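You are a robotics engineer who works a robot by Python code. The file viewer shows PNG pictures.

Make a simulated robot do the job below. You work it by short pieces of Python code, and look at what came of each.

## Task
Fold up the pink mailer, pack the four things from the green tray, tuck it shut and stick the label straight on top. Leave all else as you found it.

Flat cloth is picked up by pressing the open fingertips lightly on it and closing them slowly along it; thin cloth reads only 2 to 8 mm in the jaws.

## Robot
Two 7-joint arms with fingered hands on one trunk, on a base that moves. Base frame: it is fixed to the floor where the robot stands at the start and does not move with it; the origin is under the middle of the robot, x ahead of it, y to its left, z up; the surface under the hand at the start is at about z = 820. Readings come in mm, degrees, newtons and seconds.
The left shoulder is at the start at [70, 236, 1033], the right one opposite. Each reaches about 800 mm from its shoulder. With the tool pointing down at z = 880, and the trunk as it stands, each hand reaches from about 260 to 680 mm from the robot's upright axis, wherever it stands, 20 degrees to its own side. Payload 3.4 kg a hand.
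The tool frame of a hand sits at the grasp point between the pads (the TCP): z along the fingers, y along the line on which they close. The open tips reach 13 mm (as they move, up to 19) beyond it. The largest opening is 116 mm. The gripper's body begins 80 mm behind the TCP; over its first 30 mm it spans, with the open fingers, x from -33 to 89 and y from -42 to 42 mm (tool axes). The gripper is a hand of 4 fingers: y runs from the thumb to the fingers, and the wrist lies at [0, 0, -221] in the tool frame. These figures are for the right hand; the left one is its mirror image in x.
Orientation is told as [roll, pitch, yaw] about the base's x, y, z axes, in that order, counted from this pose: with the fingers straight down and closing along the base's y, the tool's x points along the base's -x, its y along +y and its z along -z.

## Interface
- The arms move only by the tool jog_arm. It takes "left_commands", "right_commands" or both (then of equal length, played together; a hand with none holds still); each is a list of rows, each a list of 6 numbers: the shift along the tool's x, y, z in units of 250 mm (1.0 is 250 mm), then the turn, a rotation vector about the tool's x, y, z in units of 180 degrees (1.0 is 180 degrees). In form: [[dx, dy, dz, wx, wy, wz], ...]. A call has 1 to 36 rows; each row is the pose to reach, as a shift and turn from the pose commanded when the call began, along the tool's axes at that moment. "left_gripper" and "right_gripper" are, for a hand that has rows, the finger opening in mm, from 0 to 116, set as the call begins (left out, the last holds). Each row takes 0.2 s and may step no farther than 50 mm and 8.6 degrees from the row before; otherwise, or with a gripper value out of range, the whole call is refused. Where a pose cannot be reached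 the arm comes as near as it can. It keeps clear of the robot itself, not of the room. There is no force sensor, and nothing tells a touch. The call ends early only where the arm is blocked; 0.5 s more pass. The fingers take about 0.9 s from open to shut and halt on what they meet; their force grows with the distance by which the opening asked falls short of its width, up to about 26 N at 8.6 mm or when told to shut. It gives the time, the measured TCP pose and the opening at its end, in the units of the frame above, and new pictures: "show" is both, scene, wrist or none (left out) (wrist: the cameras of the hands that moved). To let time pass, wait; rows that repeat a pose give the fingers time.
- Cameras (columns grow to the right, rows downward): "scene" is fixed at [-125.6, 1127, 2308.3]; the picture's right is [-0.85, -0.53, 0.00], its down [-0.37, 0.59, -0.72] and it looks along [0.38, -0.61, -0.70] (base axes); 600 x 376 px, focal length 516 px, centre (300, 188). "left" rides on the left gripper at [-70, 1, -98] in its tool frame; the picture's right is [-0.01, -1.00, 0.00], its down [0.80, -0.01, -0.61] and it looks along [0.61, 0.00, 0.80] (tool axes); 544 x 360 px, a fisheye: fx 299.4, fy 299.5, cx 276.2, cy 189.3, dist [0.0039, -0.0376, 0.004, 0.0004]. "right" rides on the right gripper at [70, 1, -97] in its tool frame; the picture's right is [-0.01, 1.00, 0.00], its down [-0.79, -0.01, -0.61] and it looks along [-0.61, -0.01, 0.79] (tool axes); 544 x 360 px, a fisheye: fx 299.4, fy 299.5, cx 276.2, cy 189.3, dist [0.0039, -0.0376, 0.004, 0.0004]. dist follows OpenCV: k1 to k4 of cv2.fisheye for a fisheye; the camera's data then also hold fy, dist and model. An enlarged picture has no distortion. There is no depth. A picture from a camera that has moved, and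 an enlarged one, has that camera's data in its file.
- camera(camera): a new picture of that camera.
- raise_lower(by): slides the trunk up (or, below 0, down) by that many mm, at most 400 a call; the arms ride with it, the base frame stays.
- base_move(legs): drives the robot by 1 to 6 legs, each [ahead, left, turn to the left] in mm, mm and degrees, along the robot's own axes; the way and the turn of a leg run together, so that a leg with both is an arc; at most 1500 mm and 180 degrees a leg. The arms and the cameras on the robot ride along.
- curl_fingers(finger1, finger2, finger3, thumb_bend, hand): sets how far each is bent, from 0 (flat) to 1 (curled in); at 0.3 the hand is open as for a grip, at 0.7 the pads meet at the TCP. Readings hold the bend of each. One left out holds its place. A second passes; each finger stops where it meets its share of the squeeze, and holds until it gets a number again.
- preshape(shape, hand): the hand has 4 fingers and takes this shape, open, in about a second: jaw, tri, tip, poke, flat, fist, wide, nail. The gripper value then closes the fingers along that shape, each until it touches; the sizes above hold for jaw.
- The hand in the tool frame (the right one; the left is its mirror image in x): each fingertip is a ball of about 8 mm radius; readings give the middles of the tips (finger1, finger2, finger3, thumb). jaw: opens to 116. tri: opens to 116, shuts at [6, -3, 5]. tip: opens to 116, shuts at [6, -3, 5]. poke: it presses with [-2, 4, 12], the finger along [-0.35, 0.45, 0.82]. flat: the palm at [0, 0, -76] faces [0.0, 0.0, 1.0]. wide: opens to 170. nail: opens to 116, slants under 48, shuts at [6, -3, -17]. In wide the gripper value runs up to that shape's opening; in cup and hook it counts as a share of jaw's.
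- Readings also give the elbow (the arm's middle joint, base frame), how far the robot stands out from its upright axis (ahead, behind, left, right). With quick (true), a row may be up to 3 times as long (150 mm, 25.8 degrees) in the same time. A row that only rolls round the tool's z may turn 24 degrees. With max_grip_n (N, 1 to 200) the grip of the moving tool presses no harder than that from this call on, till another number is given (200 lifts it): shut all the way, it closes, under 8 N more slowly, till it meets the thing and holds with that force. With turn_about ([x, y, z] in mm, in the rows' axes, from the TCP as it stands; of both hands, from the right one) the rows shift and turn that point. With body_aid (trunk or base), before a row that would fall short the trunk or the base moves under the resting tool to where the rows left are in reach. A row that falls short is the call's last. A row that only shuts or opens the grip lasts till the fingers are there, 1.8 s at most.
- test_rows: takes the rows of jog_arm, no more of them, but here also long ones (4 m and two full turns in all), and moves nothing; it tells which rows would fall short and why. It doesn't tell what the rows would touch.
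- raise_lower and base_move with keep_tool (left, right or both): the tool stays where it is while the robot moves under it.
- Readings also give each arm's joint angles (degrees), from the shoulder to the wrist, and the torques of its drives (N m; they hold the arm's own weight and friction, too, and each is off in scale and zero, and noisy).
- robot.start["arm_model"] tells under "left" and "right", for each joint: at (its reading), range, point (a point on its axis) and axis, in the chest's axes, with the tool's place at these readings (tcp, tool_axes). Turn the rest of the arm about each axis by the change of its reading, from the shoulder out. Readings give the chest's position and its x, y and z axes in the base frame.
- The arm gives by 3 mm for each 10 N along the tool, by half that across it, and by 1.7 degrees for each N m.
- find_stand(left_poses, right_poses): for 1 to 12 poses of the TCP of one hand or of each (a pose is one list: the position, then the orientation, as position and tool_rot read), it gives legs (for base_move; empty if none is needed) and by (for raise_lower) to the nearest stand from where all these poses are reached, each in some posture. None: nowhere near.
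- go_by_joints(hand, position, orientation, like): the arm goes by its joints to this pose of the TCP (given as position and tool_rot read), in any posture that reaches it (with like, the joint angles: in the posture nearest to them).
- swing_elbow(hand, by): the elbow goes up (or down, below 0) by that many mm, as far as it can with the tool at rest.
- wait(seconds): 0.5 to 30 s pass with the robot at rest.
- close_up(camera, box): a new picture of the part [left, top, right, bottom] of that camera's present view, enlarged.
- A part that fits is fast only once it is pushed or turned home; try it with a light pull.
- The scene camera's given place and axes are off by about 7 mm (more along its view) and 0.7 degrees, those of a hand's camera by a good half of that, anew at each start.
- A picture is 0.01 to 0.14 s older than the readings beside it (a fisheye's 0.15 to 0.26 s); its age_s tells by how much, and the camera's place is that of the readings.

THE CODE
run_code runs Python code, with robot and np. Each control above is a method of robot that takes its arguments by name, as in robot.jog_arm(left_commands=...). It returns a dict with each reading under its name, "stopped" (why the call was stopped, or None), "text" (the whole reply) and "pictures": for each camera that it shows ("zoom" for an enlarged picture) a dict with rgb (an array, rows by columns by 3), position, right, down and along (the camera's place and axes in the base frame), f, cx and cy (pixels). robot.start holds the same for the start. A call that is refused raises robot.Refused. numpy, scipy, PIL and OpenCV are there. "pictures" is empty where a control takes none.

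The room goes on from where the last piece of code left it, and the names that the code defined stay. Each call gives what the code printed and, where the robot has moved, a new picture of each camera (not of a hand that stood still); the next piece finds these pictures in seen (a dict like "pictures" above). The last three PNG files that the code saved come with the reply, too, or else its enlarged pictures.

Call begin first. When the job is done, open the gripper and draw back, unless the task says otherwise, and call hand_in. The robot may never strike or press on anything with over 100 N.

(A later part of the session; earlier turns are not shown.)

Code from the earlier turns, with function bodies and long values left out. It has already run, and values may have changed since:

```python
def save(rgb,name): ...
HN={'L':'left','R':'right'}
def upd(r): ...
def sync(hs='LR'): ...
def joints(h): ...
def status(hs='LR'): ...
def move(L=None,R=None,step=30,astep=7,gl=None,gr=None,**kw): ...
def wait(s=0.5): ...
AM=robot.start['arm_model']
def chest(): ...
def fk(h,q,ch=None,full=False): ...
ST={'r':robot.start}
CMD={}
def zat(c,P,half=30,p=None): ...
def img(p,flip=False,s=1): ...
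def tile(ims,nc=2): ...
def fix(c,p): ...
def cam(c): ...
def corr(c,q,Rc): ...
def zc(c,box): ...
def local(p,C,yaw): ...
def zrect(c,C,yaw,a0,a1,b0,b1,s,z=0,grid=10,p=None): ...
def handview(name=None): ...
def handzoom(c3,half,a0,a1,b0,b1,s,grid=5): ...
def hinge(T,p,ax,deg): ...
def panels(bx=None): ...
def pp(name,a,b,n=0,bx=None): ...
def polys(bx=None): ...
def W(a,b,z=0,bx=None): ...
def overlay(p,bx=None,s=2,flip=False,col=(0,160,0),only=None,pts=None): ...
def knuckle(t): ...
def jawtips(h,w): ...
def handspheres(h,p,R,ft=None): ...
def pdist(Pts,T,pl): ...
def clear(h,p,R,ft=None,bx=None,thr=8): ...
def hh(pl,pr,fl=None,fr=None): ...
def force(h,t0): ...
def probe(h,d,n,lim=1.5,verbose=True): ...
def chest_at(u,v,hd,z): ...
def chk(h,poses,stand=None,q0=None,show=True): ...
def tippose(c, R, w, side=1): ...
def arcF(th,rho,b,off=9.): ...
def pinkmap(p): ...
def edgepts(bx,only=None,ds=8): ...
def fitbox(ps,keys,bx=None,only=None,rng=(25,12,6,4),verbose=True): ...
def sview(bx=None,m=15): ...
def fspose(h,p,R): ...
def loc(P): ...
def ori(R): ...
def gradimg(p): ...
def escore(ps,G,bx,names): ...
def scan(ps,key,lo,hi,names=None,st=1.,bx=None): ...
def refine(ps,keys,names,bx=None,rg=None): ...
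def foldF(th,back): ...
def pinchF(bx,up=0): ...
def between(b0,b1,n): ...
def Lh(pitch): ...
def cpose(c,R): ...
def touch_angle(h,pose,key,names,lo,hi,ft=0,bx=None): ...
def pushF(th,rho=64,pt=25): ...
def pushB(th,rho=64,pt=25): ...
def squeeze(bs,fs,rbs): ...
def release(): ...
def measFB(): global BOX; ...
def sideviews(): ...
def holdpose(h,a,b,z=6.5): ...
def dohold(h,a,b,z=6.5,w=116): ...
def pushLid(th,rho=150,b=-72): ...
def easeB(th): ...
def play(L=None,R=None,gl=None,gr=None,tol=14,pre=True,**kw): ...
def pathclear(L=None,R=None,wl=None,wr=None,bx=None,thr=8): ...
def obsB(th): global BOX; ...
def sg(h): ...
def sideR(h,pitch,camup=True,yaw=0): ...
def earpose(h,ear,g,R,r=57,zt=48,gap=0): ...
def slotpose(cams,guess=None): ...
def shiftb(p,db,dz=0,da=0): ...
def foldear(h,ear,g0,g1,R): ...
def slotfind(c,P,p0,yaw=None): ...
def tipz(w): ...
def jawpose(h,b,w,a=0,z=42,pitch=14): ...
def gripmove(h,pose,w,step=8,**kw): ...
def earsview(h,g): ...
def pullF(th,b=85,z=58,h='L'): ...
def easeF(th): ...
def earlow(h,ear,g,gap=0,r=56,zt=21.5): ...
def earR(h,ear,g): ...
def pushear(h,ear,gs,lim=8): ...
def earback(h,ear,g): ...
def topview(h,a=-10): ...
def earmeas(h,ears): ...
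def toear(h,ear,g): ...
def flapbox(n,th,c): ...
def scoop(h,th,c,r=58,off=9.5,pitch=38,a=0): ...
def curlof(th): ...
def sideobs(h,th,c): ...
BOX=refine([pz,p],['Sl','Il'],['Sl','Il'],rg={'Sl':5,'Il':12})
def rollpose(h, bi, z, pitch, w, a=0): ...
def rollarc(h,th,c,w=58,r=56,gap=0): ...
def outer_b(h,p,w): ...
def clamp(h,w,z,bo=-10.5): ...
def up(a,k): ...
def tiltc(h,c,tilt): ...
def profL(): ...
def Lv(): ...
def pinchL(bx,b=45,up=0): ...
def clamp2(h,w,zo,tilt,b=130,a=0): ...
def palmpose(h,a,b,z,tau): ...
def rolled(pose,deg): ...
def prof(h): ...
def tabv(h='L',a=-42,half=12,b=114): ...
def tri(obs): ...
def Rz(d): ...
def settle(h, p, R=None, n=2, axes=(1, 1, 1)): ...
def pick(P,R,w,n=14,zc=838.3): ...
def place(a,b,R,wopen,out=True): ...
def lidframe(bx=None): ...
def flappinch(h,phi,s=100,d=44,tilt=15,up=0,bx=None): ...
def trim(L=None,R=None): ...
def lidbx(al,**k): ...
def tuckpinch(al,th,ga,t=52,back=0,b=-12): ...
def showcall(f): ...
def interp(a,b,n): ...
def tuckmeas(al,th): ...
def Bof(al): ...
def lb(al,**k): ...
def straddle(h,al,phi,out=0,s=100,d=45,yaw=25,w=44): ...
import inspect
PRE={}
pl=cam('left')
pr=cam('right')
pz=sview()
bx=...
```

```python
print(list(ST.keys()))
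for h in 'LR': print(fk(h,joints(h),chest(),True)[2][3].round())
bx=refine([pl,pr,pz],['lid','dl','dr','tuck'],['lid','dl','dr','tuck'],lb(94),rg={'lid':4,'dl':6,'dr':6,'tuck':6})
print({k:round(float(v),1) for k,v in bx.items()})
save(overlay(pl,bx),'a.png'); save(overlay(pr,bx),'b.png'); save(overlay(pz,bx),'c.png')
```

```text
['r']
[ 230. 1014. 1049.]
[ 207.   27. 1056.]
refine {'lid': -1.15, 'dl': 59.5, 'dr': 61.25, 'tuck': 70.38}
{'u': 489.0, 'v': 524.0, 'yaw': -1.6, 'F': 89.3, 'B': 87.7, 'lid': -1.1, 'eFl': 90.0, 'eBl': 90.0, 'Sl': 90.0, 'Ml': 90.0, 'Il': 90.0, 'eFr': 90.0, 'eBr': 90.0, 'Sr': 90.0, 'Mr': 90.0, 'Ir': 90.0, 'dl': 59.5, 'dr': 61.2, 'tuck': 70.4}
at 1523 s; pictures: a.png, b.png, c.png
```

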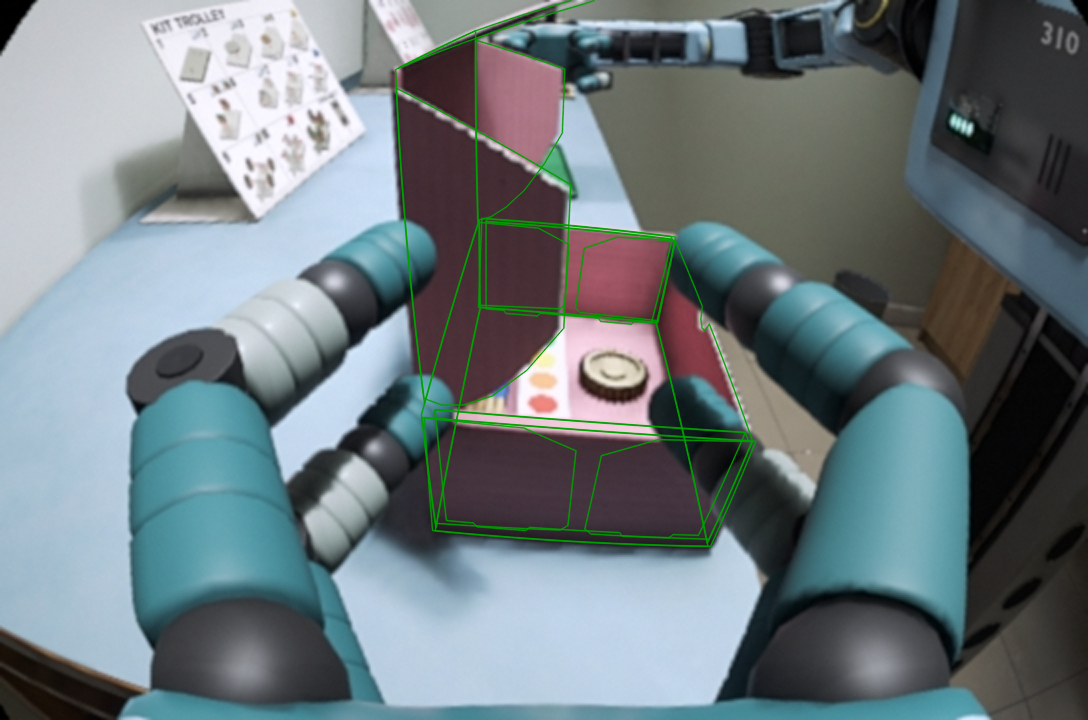

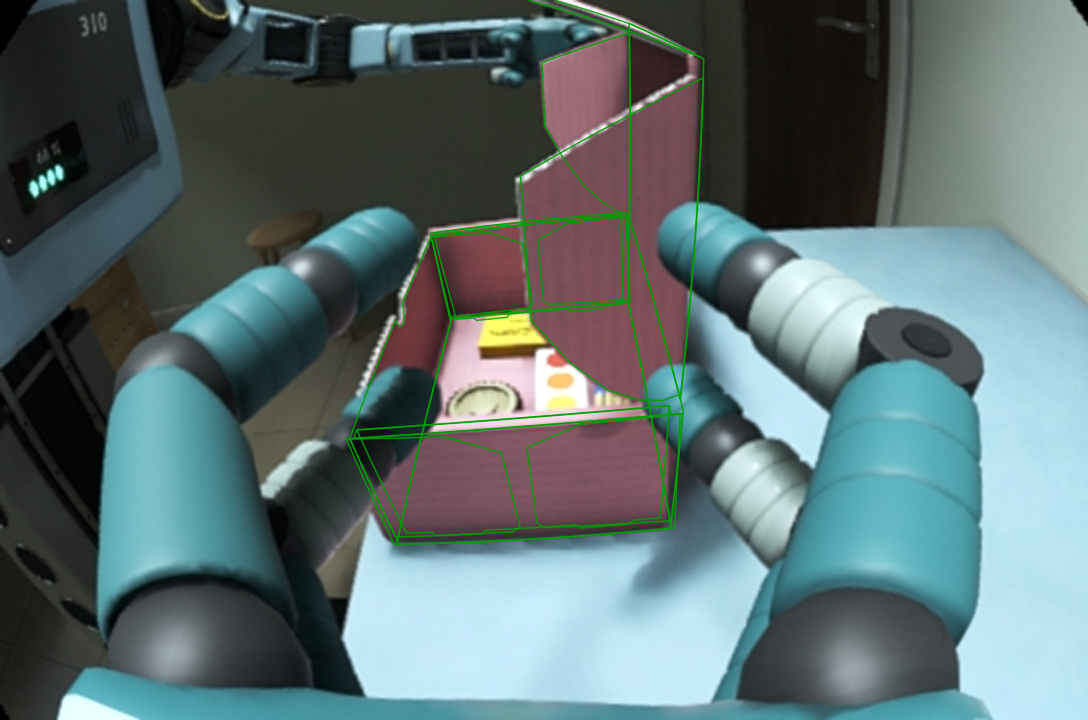

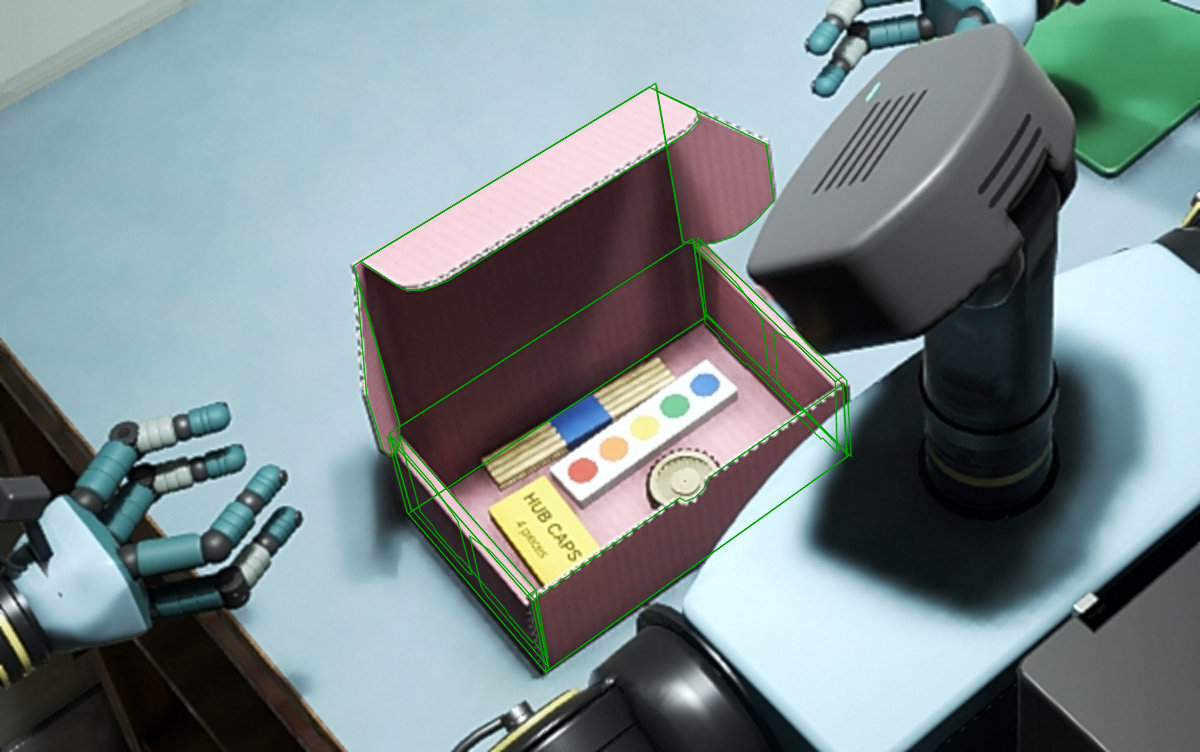

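```python
BOX.update(B=87.7,lid=-1.1,dl=59,dr=60)
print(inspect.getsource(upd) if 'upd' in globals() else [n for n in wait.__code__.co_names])
```

```text
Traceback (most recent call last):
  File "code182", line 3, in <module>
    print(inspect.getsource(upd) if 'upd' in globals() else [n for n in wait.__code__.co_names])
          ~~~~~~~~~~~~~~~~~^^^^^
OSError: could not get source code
at 1523 s; pictures: none, as the robot has not moved
```

```python
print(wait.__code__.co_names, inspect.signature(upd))
def elbow(h,by):
    r=robot.swing_elbow(hand=HN[h],by=by); upd(r); print(r['stopped'], joints(h).round(), fk(h,joints(h),chest(),True)[2][3].round())
elbow('L',-60); elbow('R',-60)
status()
A={h:straddle(h,94,58,out=18) for h in 'LR'}
move(L=A['L'],R=A['R'],step=15)
trim(L=A['L'],R=A['R'])
status()
```

```text
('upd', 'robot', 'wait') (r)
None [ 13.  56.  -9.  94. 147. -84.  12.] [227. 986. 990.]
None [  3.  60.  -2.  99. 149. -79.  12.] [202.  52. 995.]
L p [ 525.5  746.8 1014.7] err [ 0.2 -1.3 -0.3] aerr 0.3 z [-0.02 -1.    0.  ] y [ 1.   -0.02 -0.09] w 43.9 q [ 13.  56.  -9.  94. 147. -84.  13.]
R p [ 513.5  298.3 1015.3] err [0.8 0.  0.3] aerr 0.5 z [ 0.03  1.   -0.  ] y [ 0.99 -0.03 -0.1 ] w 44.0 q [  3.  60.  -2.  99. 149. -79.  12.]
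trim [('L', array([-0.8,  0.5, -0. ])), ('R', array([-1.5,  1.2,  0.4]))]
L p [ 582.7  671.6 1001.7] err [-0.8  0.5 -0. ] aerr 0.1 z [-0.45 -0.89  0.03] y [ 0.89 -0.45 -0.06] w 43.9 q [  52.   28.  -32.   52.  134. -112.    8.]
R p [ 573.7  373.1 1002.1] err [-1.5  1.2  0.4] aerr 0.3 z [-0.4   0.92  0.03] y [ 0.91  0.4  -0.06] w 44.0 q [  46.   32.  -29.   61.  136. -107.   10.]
at 1528 s; pictures: scene, right, left
```

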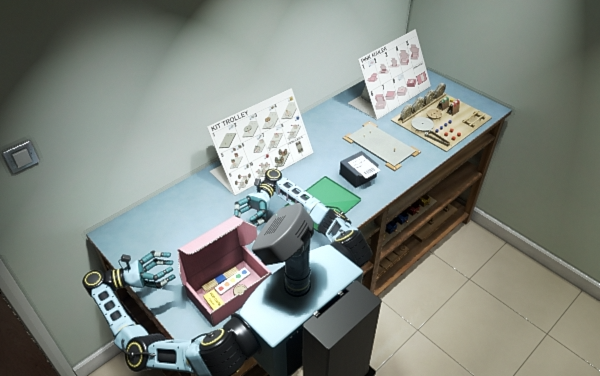

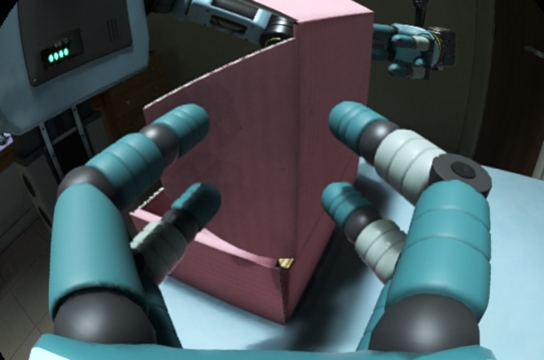

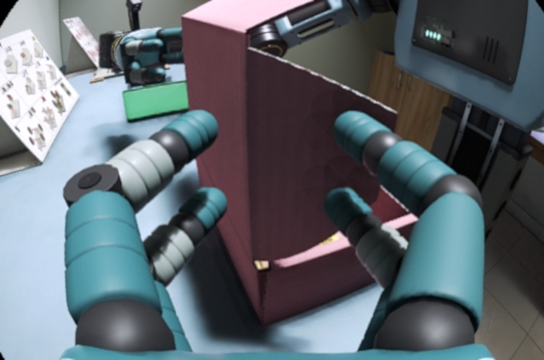

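```python
phis=[58,66,74,82,88,92]
move(L=[straddle('L',94,f) for f in phis],R=[straddle('R',94,f) for f in phis],step=6)
wait(0.5); status()
def look3(bx,keys=None,rg=None,names=('lid','dl','dr','tuck')):
    global pl,pr,pz
    pl=cam('left'); pr=cam('right'); pz=sview(bx)
    if keys: bx=refine([pl,pr,pz],keys,list(names),bx,rg=rg)
    save(tile([overlay(pl,bx),overlay(pr,bx)],1),'a.png'); save(overlay(pz,bx),'c.png')
    return bx
bx=look3(lb(93,dl=92,dr=92),['lid','dl','dr'],{'lid':5,'dl':6,'dr':6})
```

```text
L p [ 563.4  631.8 1003.3] err [0.5 0.6 0.2] aerr 0.2 z [-0.45 -0.89  0.03] y [ 0.89 -0.45 -0.06] w 44.2 q [  45.   28.  -31.   65.  134. -104.   12.]
R p [ 556.5  411.6 1002.3] err [-0.3 -1.2 -0.8] aerr 0.1 z [-0.4   0.92  0.03] y [ 0.91  0.4  -0.06] w 44.4 q [  41.   31.  -29.   71.  135. -100.   13.]
refine {'lid': 0.14, 'dl': 88.62, 'dr': 89.0}
at 1531 s; pictures: scene, right, left, a.png, c.png
```

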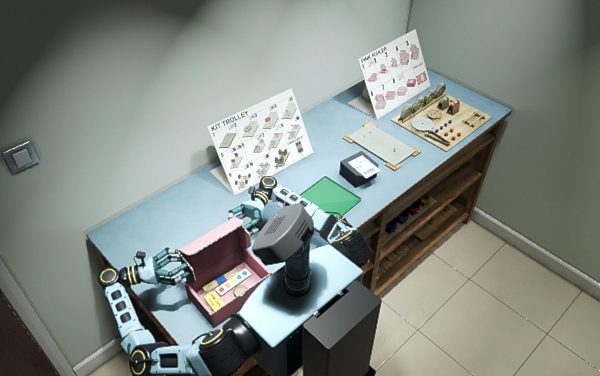

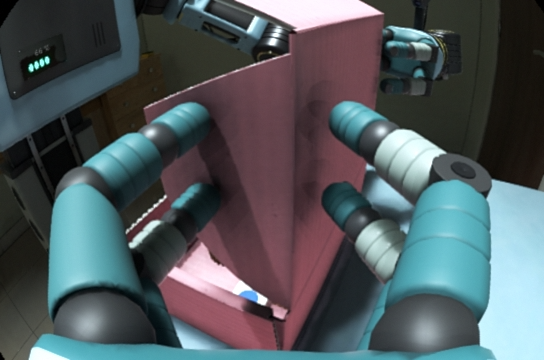

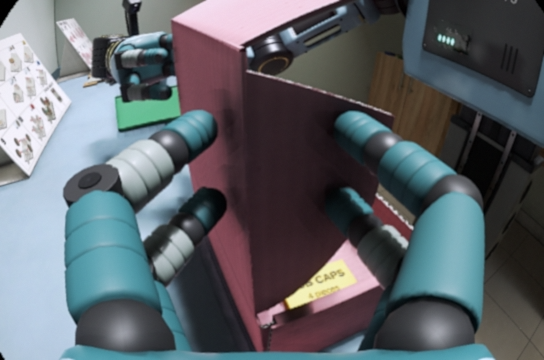

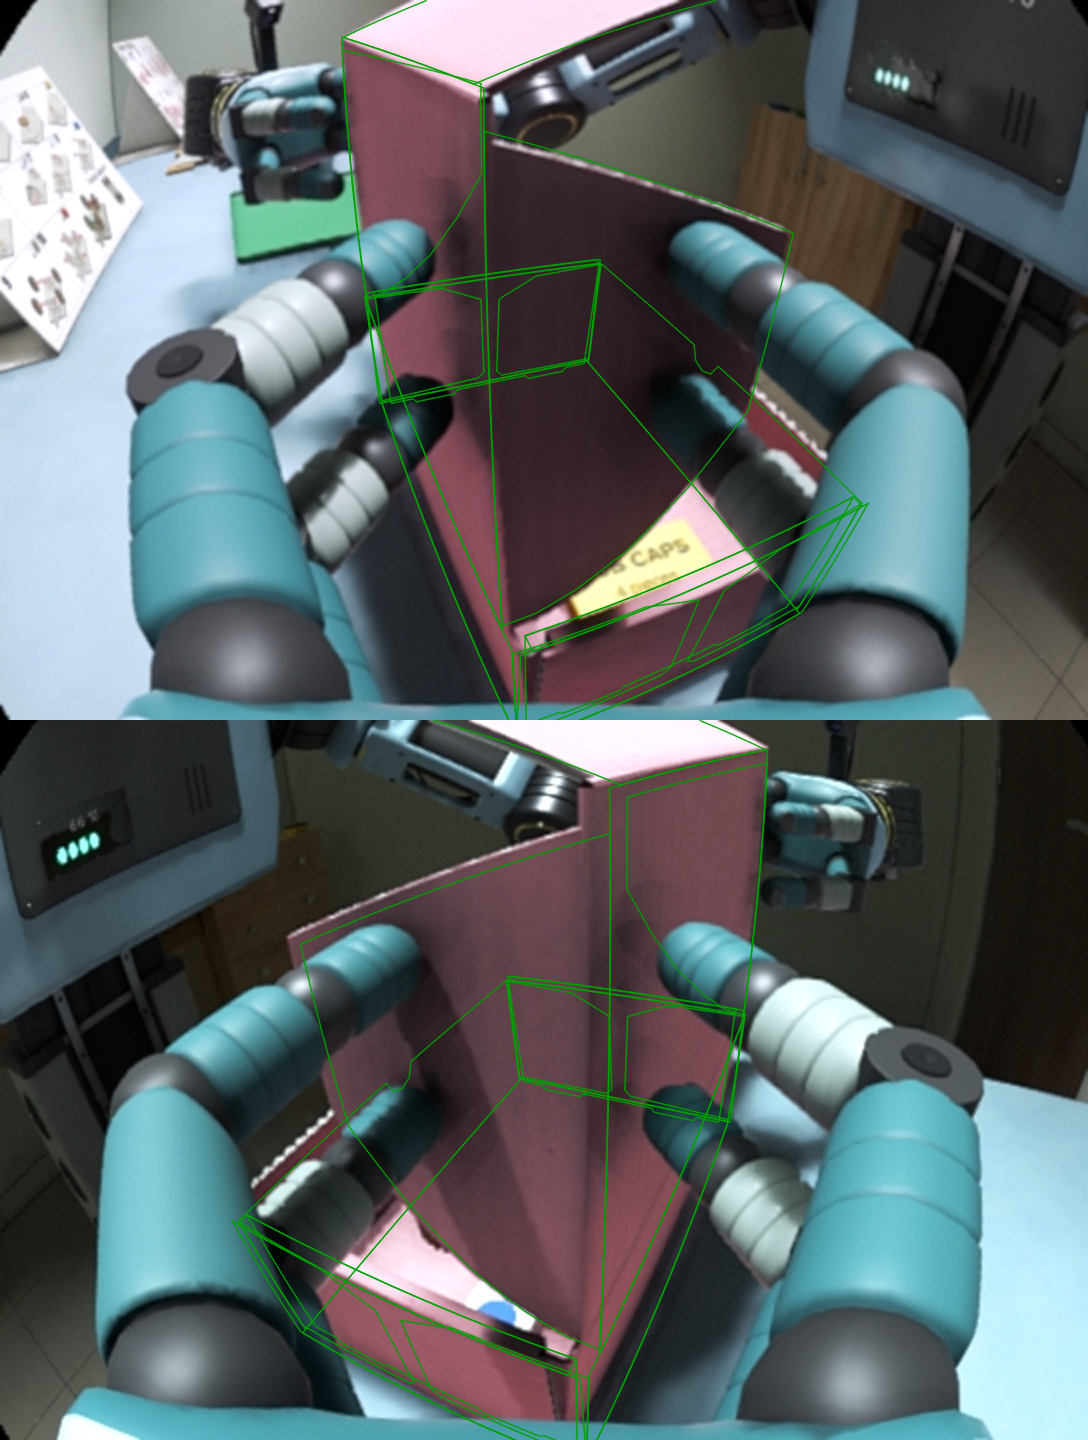

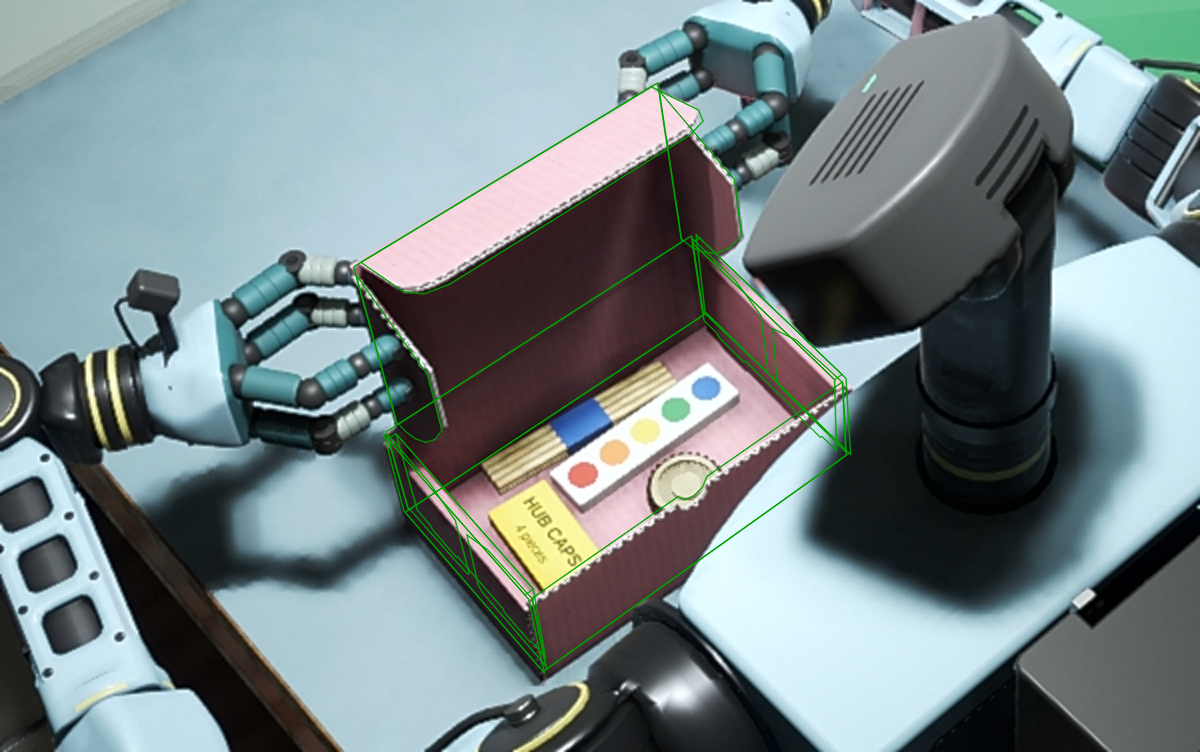

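```python
b2=refine([pl,pr,pz],['u','v','yaw'],['F','Ml','Mr','Sl'],bx,rg={'u':7,'v':4,'yaw':2})
b2=refine([pl,pr,pz],['lid','dl','dr','tuck'],['lid','dl','dr','tuck'],b2,rg={'lid':5,'dl':6,'dr':6,'tuck':5})
save(tile([overlay(pl,b2),overlay(pr,b2)],1),'a.png'); save(overlay(pz,b2),'c.png')
```

```text
refine {'u': 482.0, 'v': 527.25, 'yaw': -2.1}
refine {'lid': -2.67, 'dl': 94.62, 'dr': 87.5, 'tuck': 70.0}
at 1531 s; pictures: a.png, c.png
```

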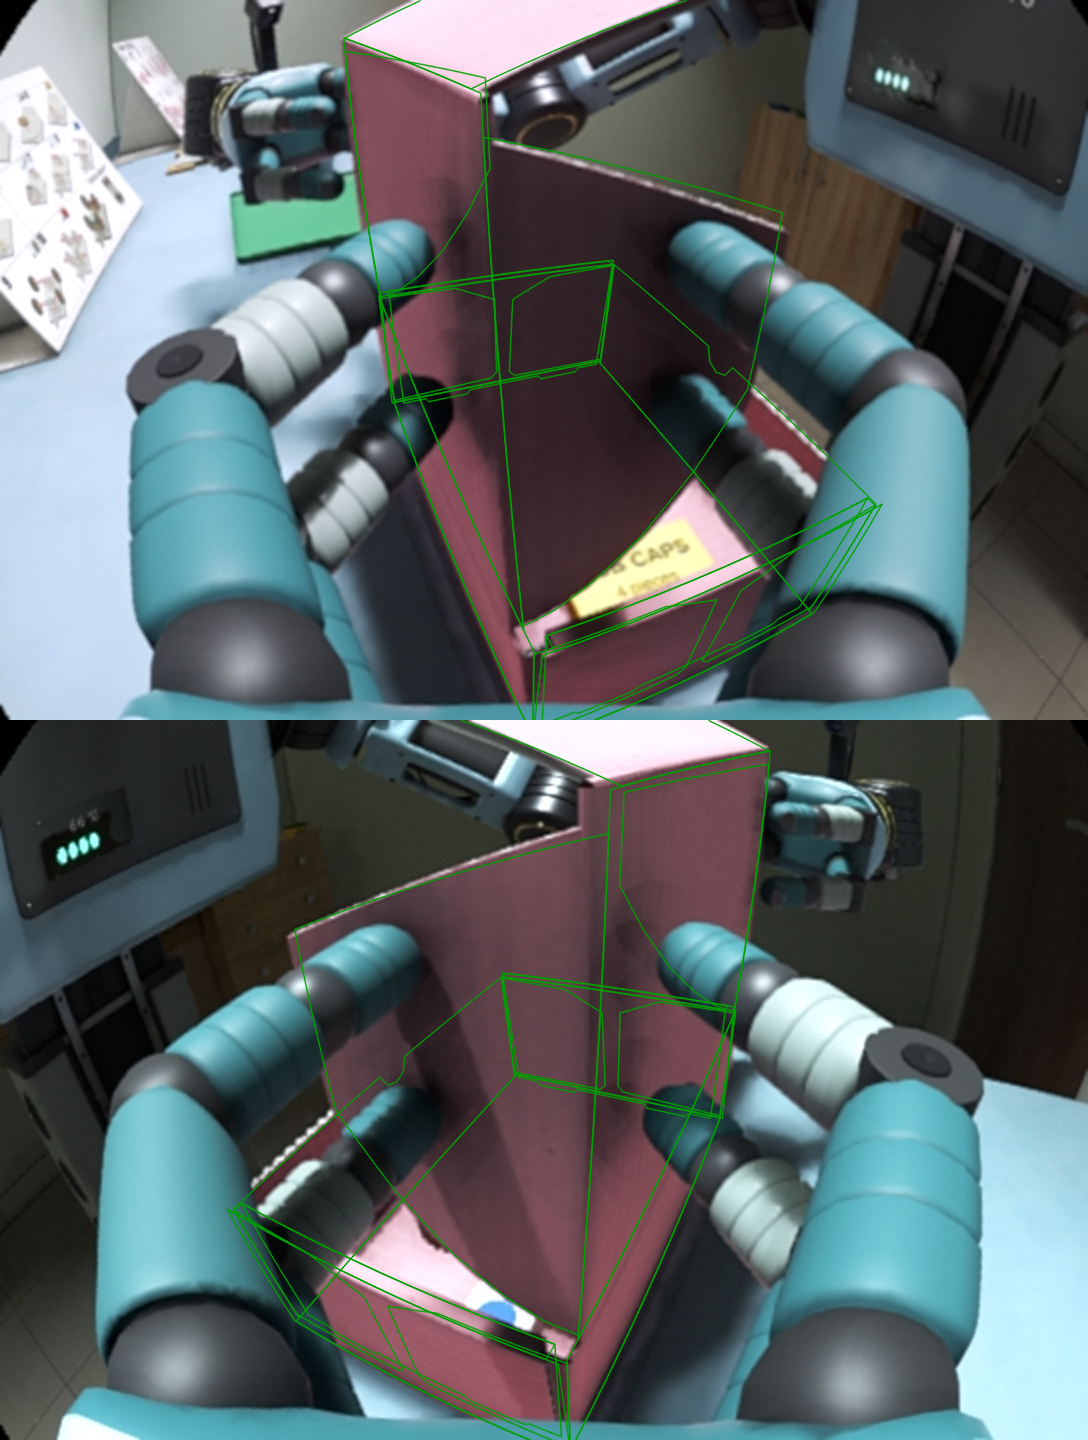

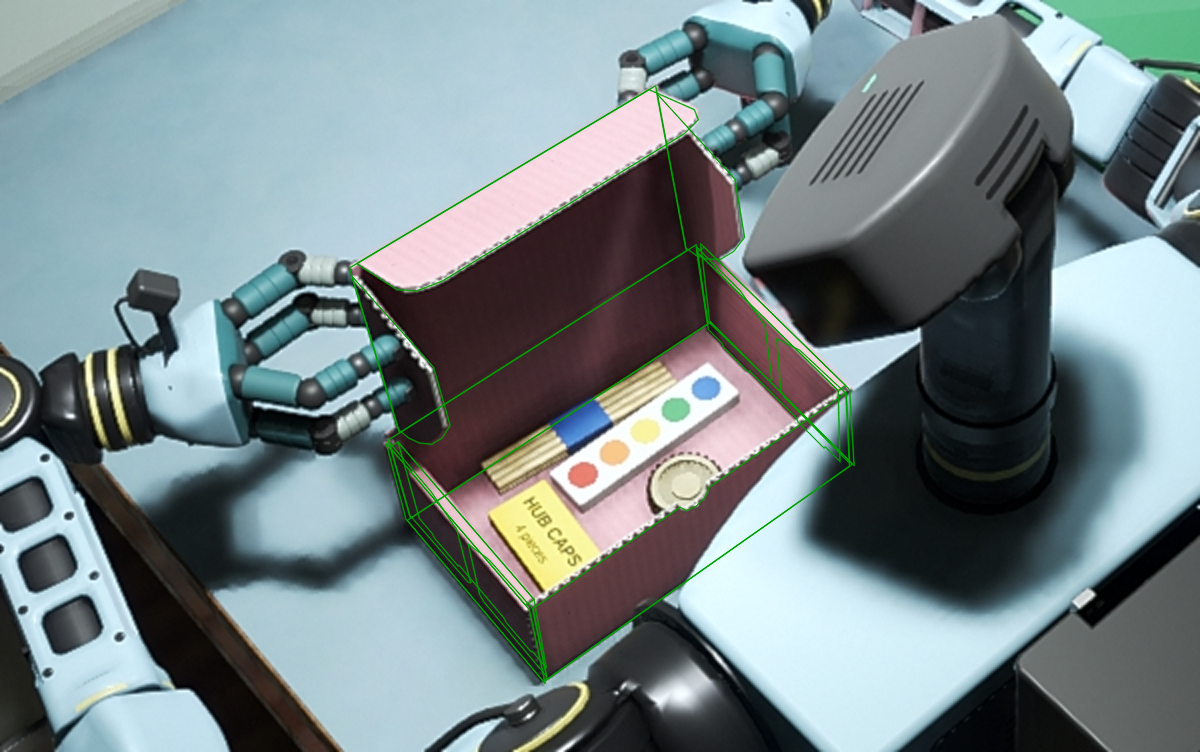

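```python
z1=zc('left',[200,230,420,360]); z2=zc('right',[130,230,350,360])
save(tile([img(z1,s=2),img(z2,s=2)],1),'a.png')
z3=zat('scene',W(0,115,50),28); z4=zat('scene',W(0,-115,60),28)
b0=dict(BOX)
save(tile([img(z3,s=2),img(z4,s=2)],1),'b.png')
save(tile([overlay(z3,b0,only=['base','F','B','Sl','Ml','Il']),overlay(z4,b0,only=['base','F','B','Sr','Mr','Ir'])],1),'c.png')
```

```text
at 1531 s; pictures: b.png, c.png
```

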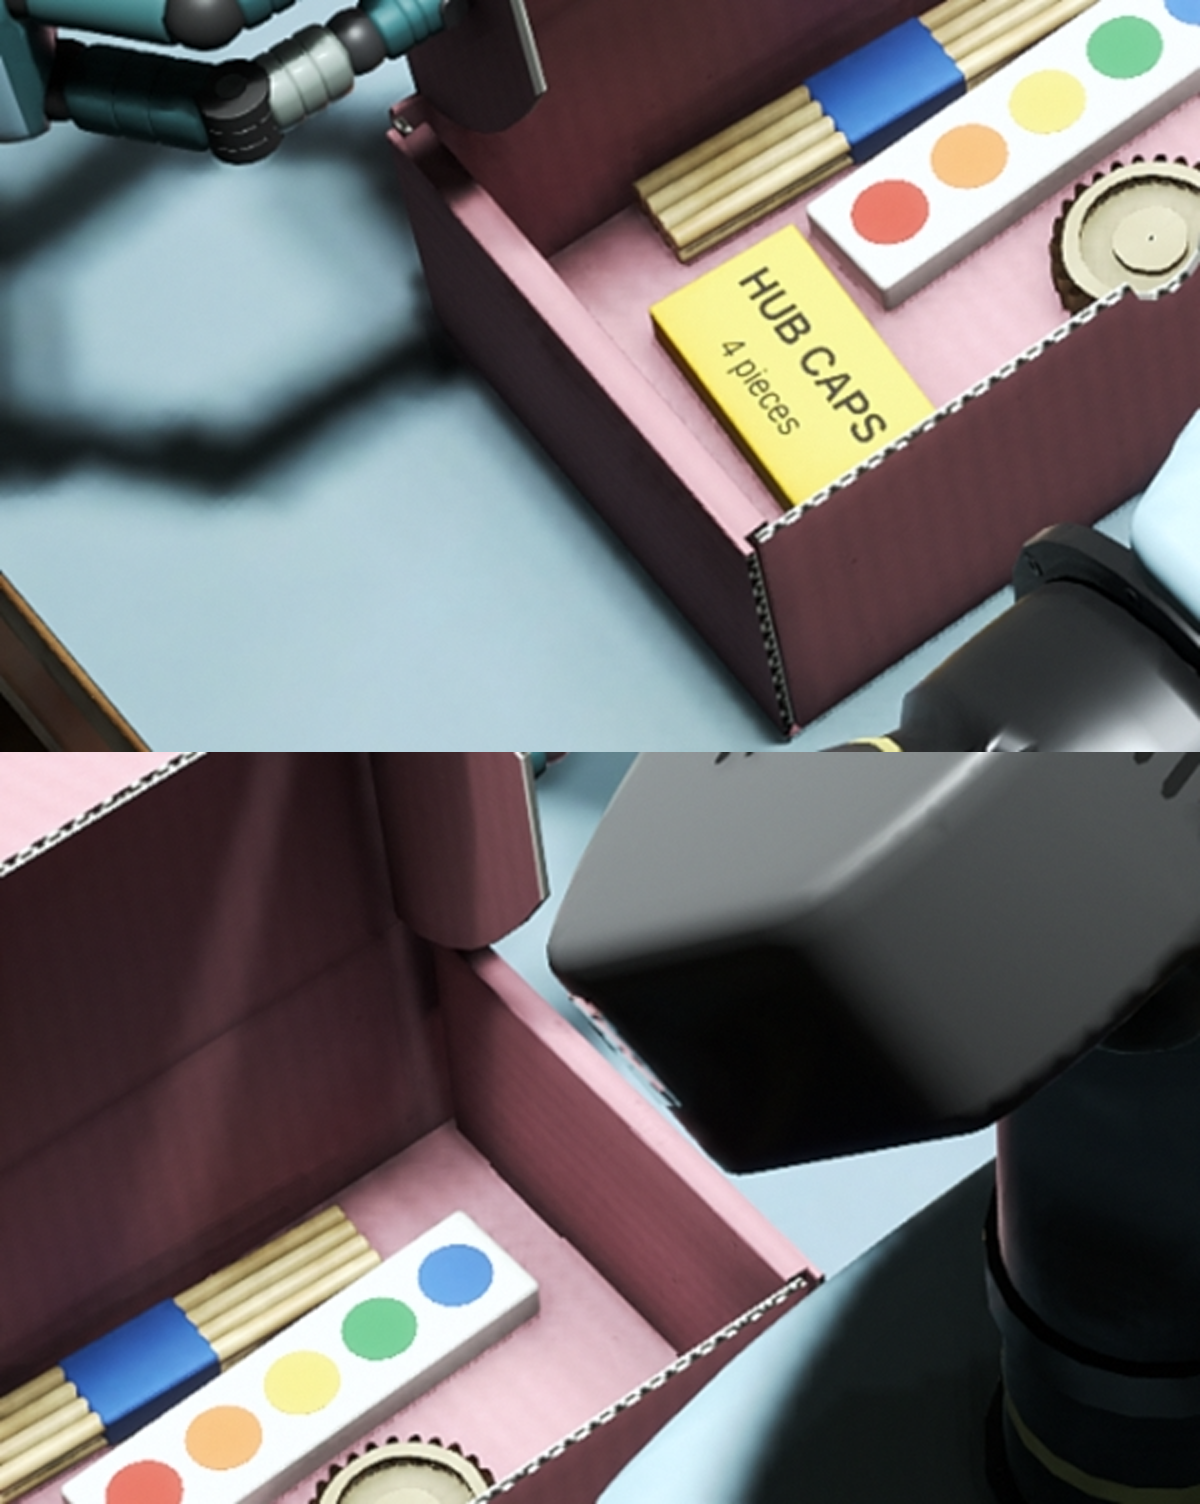

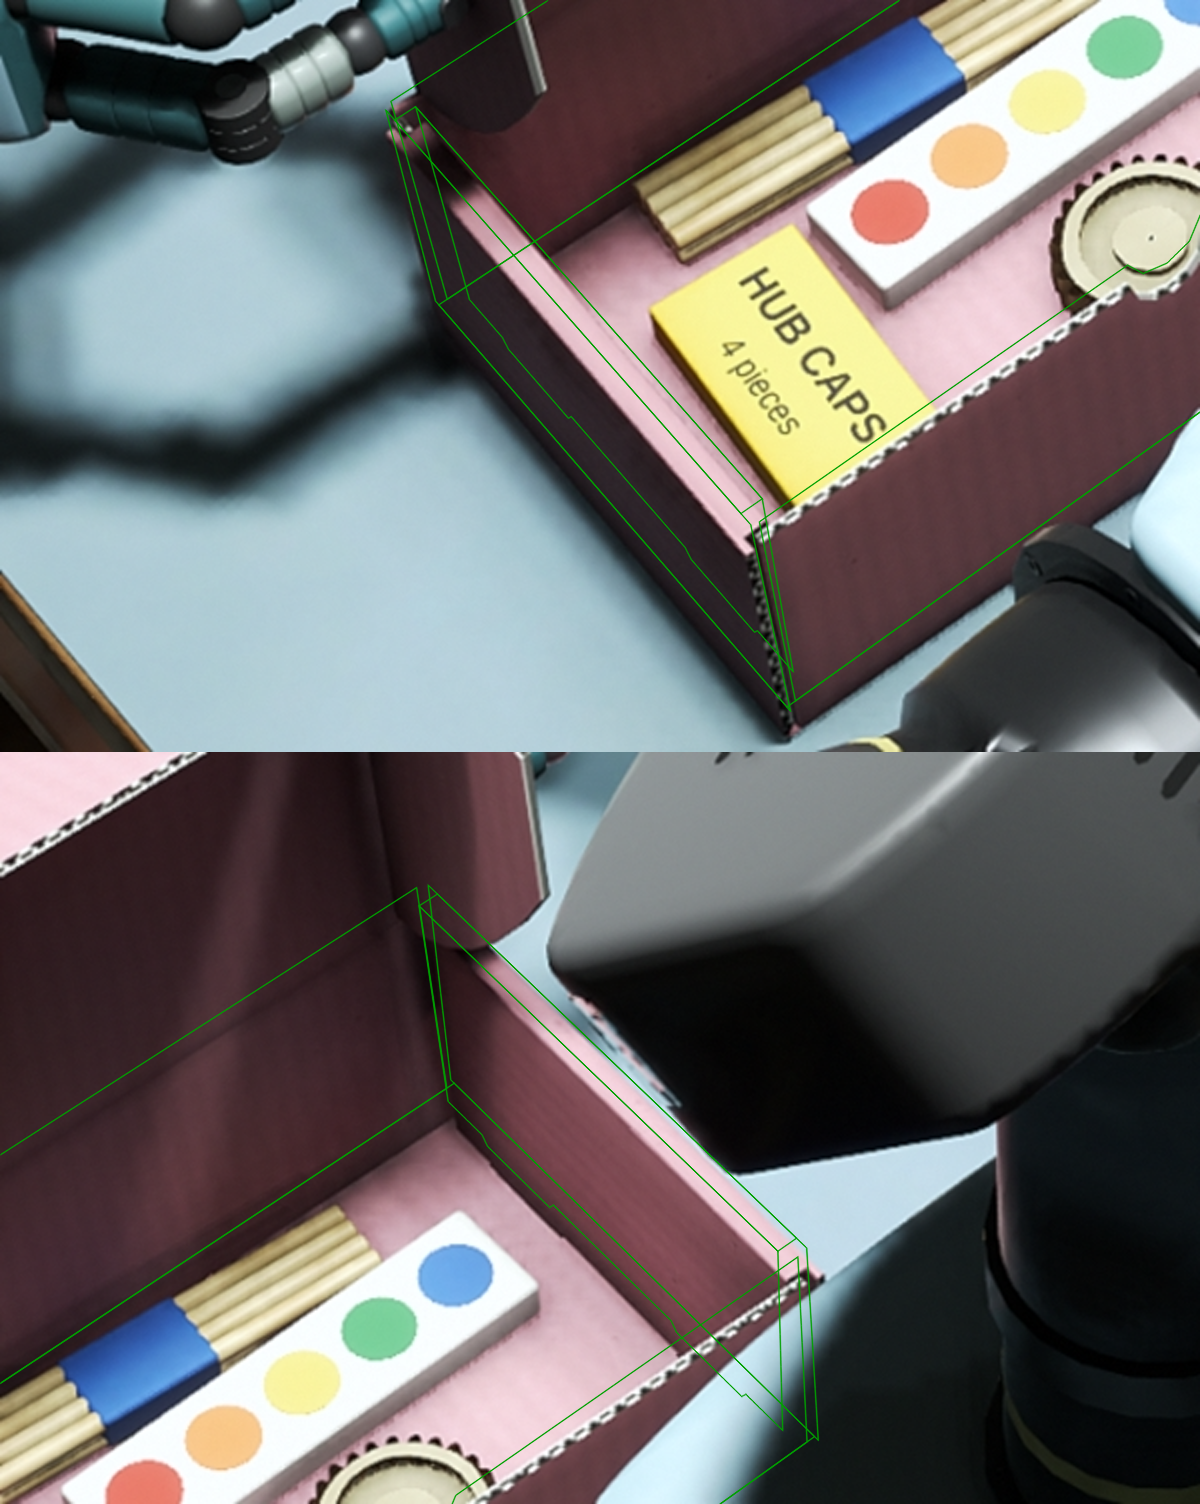

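```python
BOX.update(u=484,v=524.5)
seq=[(90,93,100),(86,93,99),(82,93,98),(78,93,97)]
for h in 'LR': print(loc(CMD[h][0]).round(1),[loc(straddle(h,a,f,s=s)[0]).round(1) for a,f,s in seq])
move(L=[straddle('L',a,f,s=s) for a,f,s in seq],R=[straddle('R',a,f,s=s) for a,f,s in seq],step=4,astep=2)
wait(0.5); status()
bx=look3(lb(78,dl=90,dr=90))
```

```text
[ 75.9 108.9 183.1] [array([ 62.9, 108.5, 182.3]), array([ 55.2, 108.5, 179.9]), array([ 47.7, 108.5, 177.1]), array([ 40.5, 108.5, 173.8])]
[  75.9 -109.6  183.1] [array([  62.9, -108.5,  182.3]), array([  55.2, -108.5,  179.9]), array([  47.7, -108.5,  177.1]), array([  40.5, -108.5,  173.8])]
L p [528.  632.7 993.3] err [ 0.5  0.9 -0.5] aerr 0.3 z [-0.44 -0.89 -0.08] y [ 0.87 -0.45  0.19] w 43.7 q [  39.   34.  -29.   80.  131. -100.    1.]
R p [520.5 414.9 991.5] err [-0.9 -0.  -2.3] aerr 0.4 z [-0.39  0.91 -0.09] y [0.9  0.4  0.19] w 45.2 q [ 34.  37. -26.  86. 132. -96.   2.]
at 1535 s; pictures: scene, right, left, a.png, c.png
```

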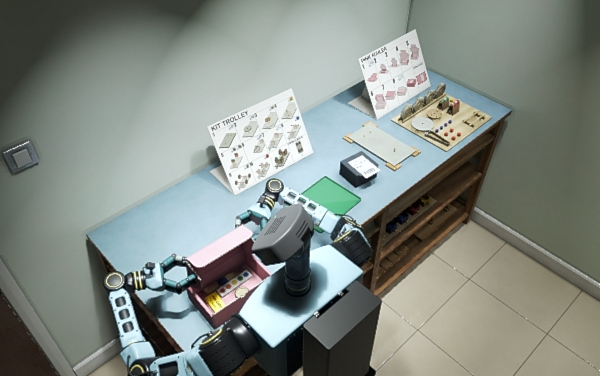

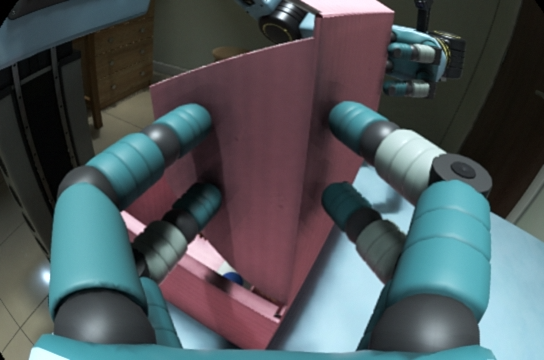

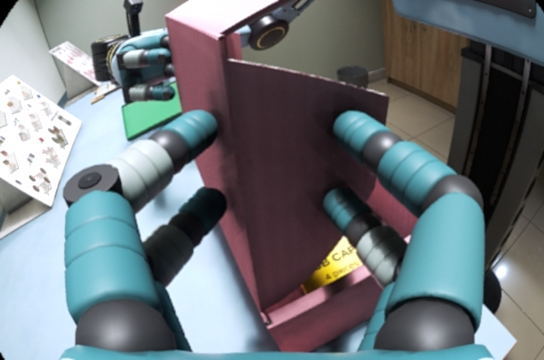

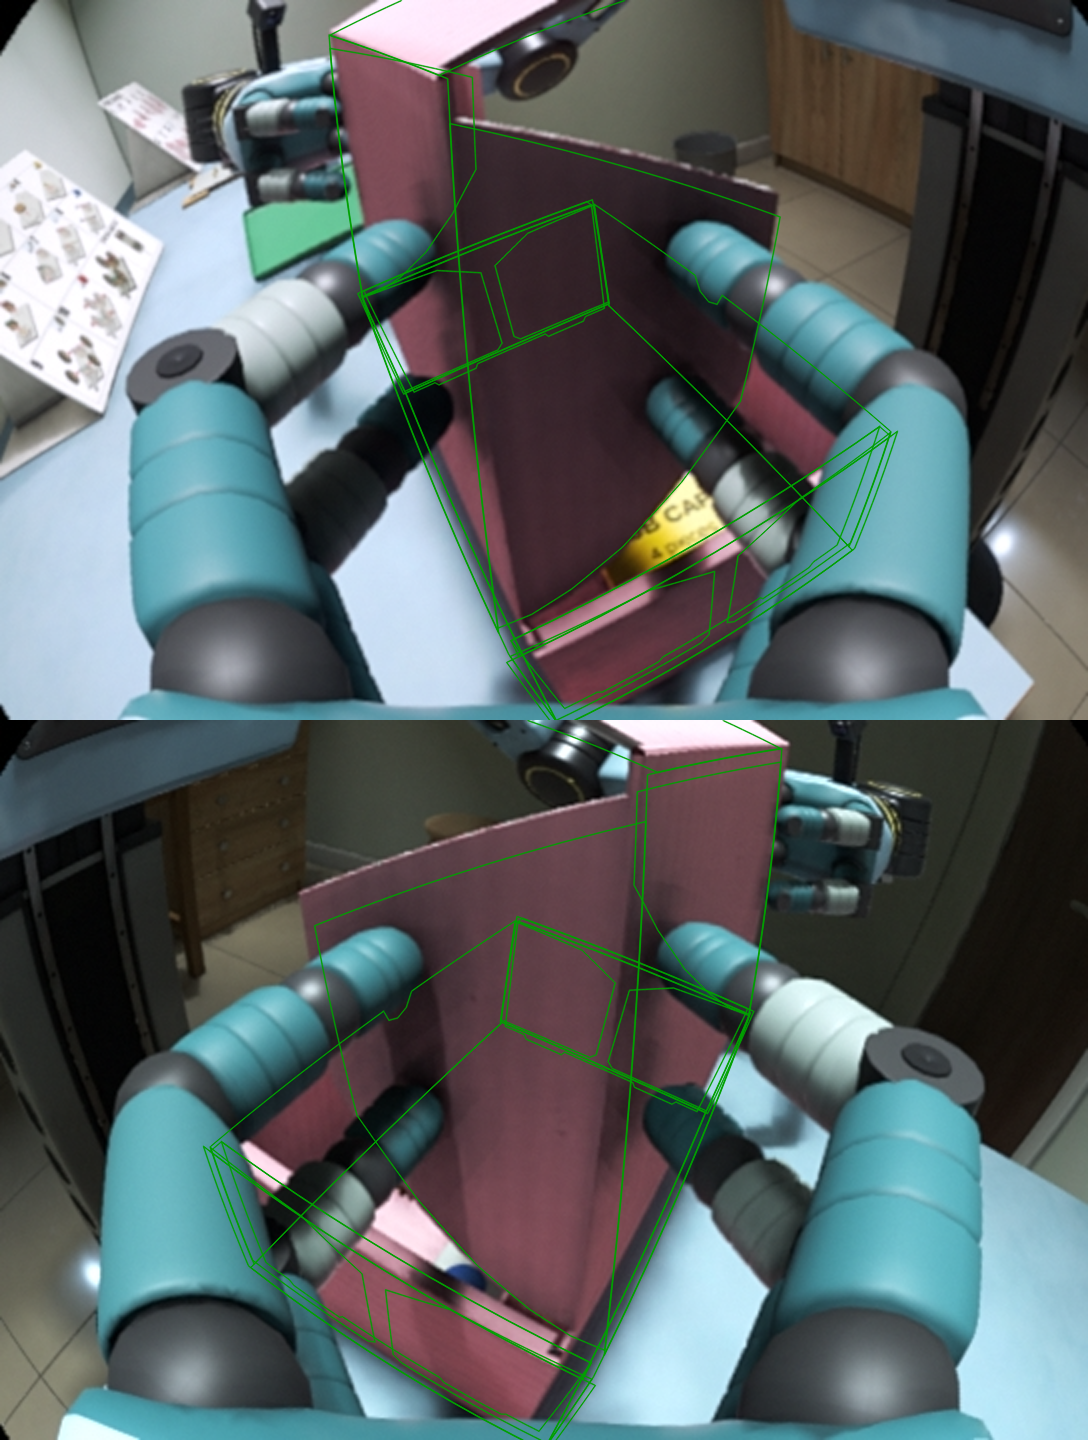

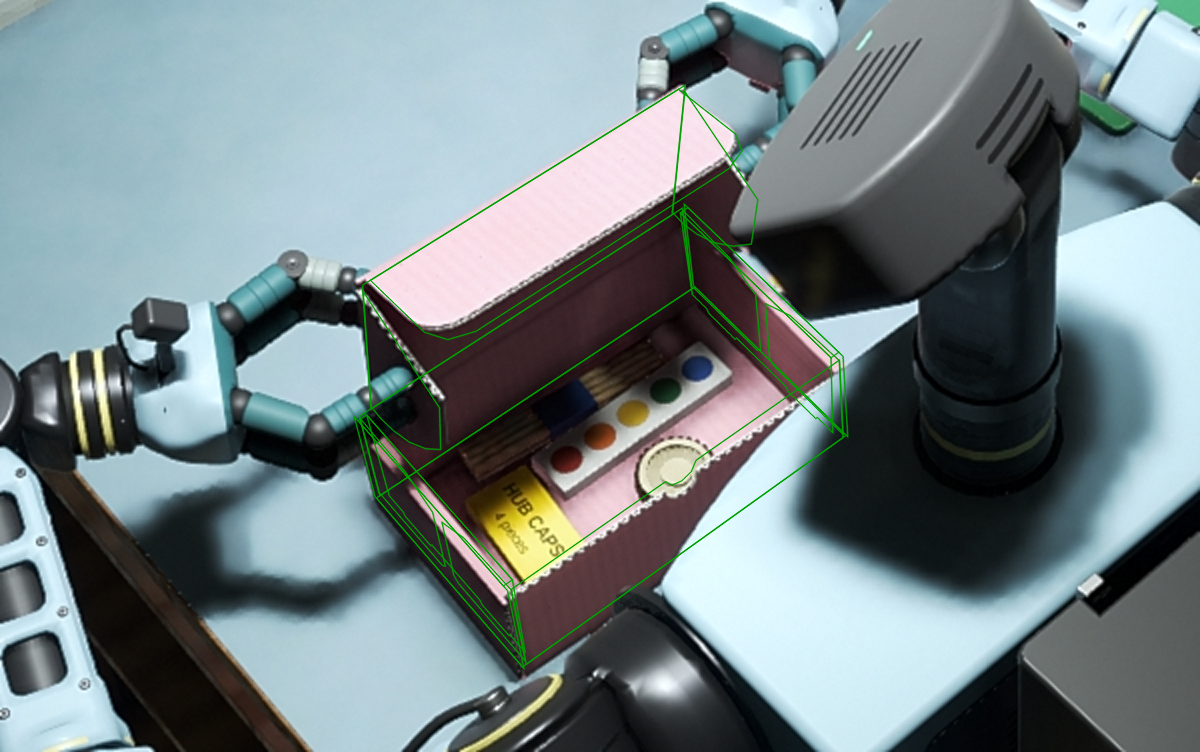

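```python
b2=dict(lb(82,dl=90,dr=90),u=476)
b2=refine([pl,pr,pz],['u','v','yaw'],['F','Ml','Mr'],b2,rg={'u':5,'v':4,'yaw':2})
b2=refine([pl,pr,pz],['lid','dl','dr','tuck'],['lid','dl','dr','tuck'],b2,rg={'lid':5,'dl':6,'dr':6,'tuck':5})
print(b2['B'],180-b2['B']-b2['lid'])
save(tile([overlay(pl,b2),overlay(pr,b2)],1),'a.png'); save(overlay(pz,b2),'c.png')
```

```text
refine {'u': 477.25, 'v': 528.5, 'yaw': -2.6}
refine {'lid': 10.42, 'dl': 94.5, 'dr': 87.0, 'tuck': 64.06}
89.45 80.13
at 1535 s; pictures: a.png, c.png
```

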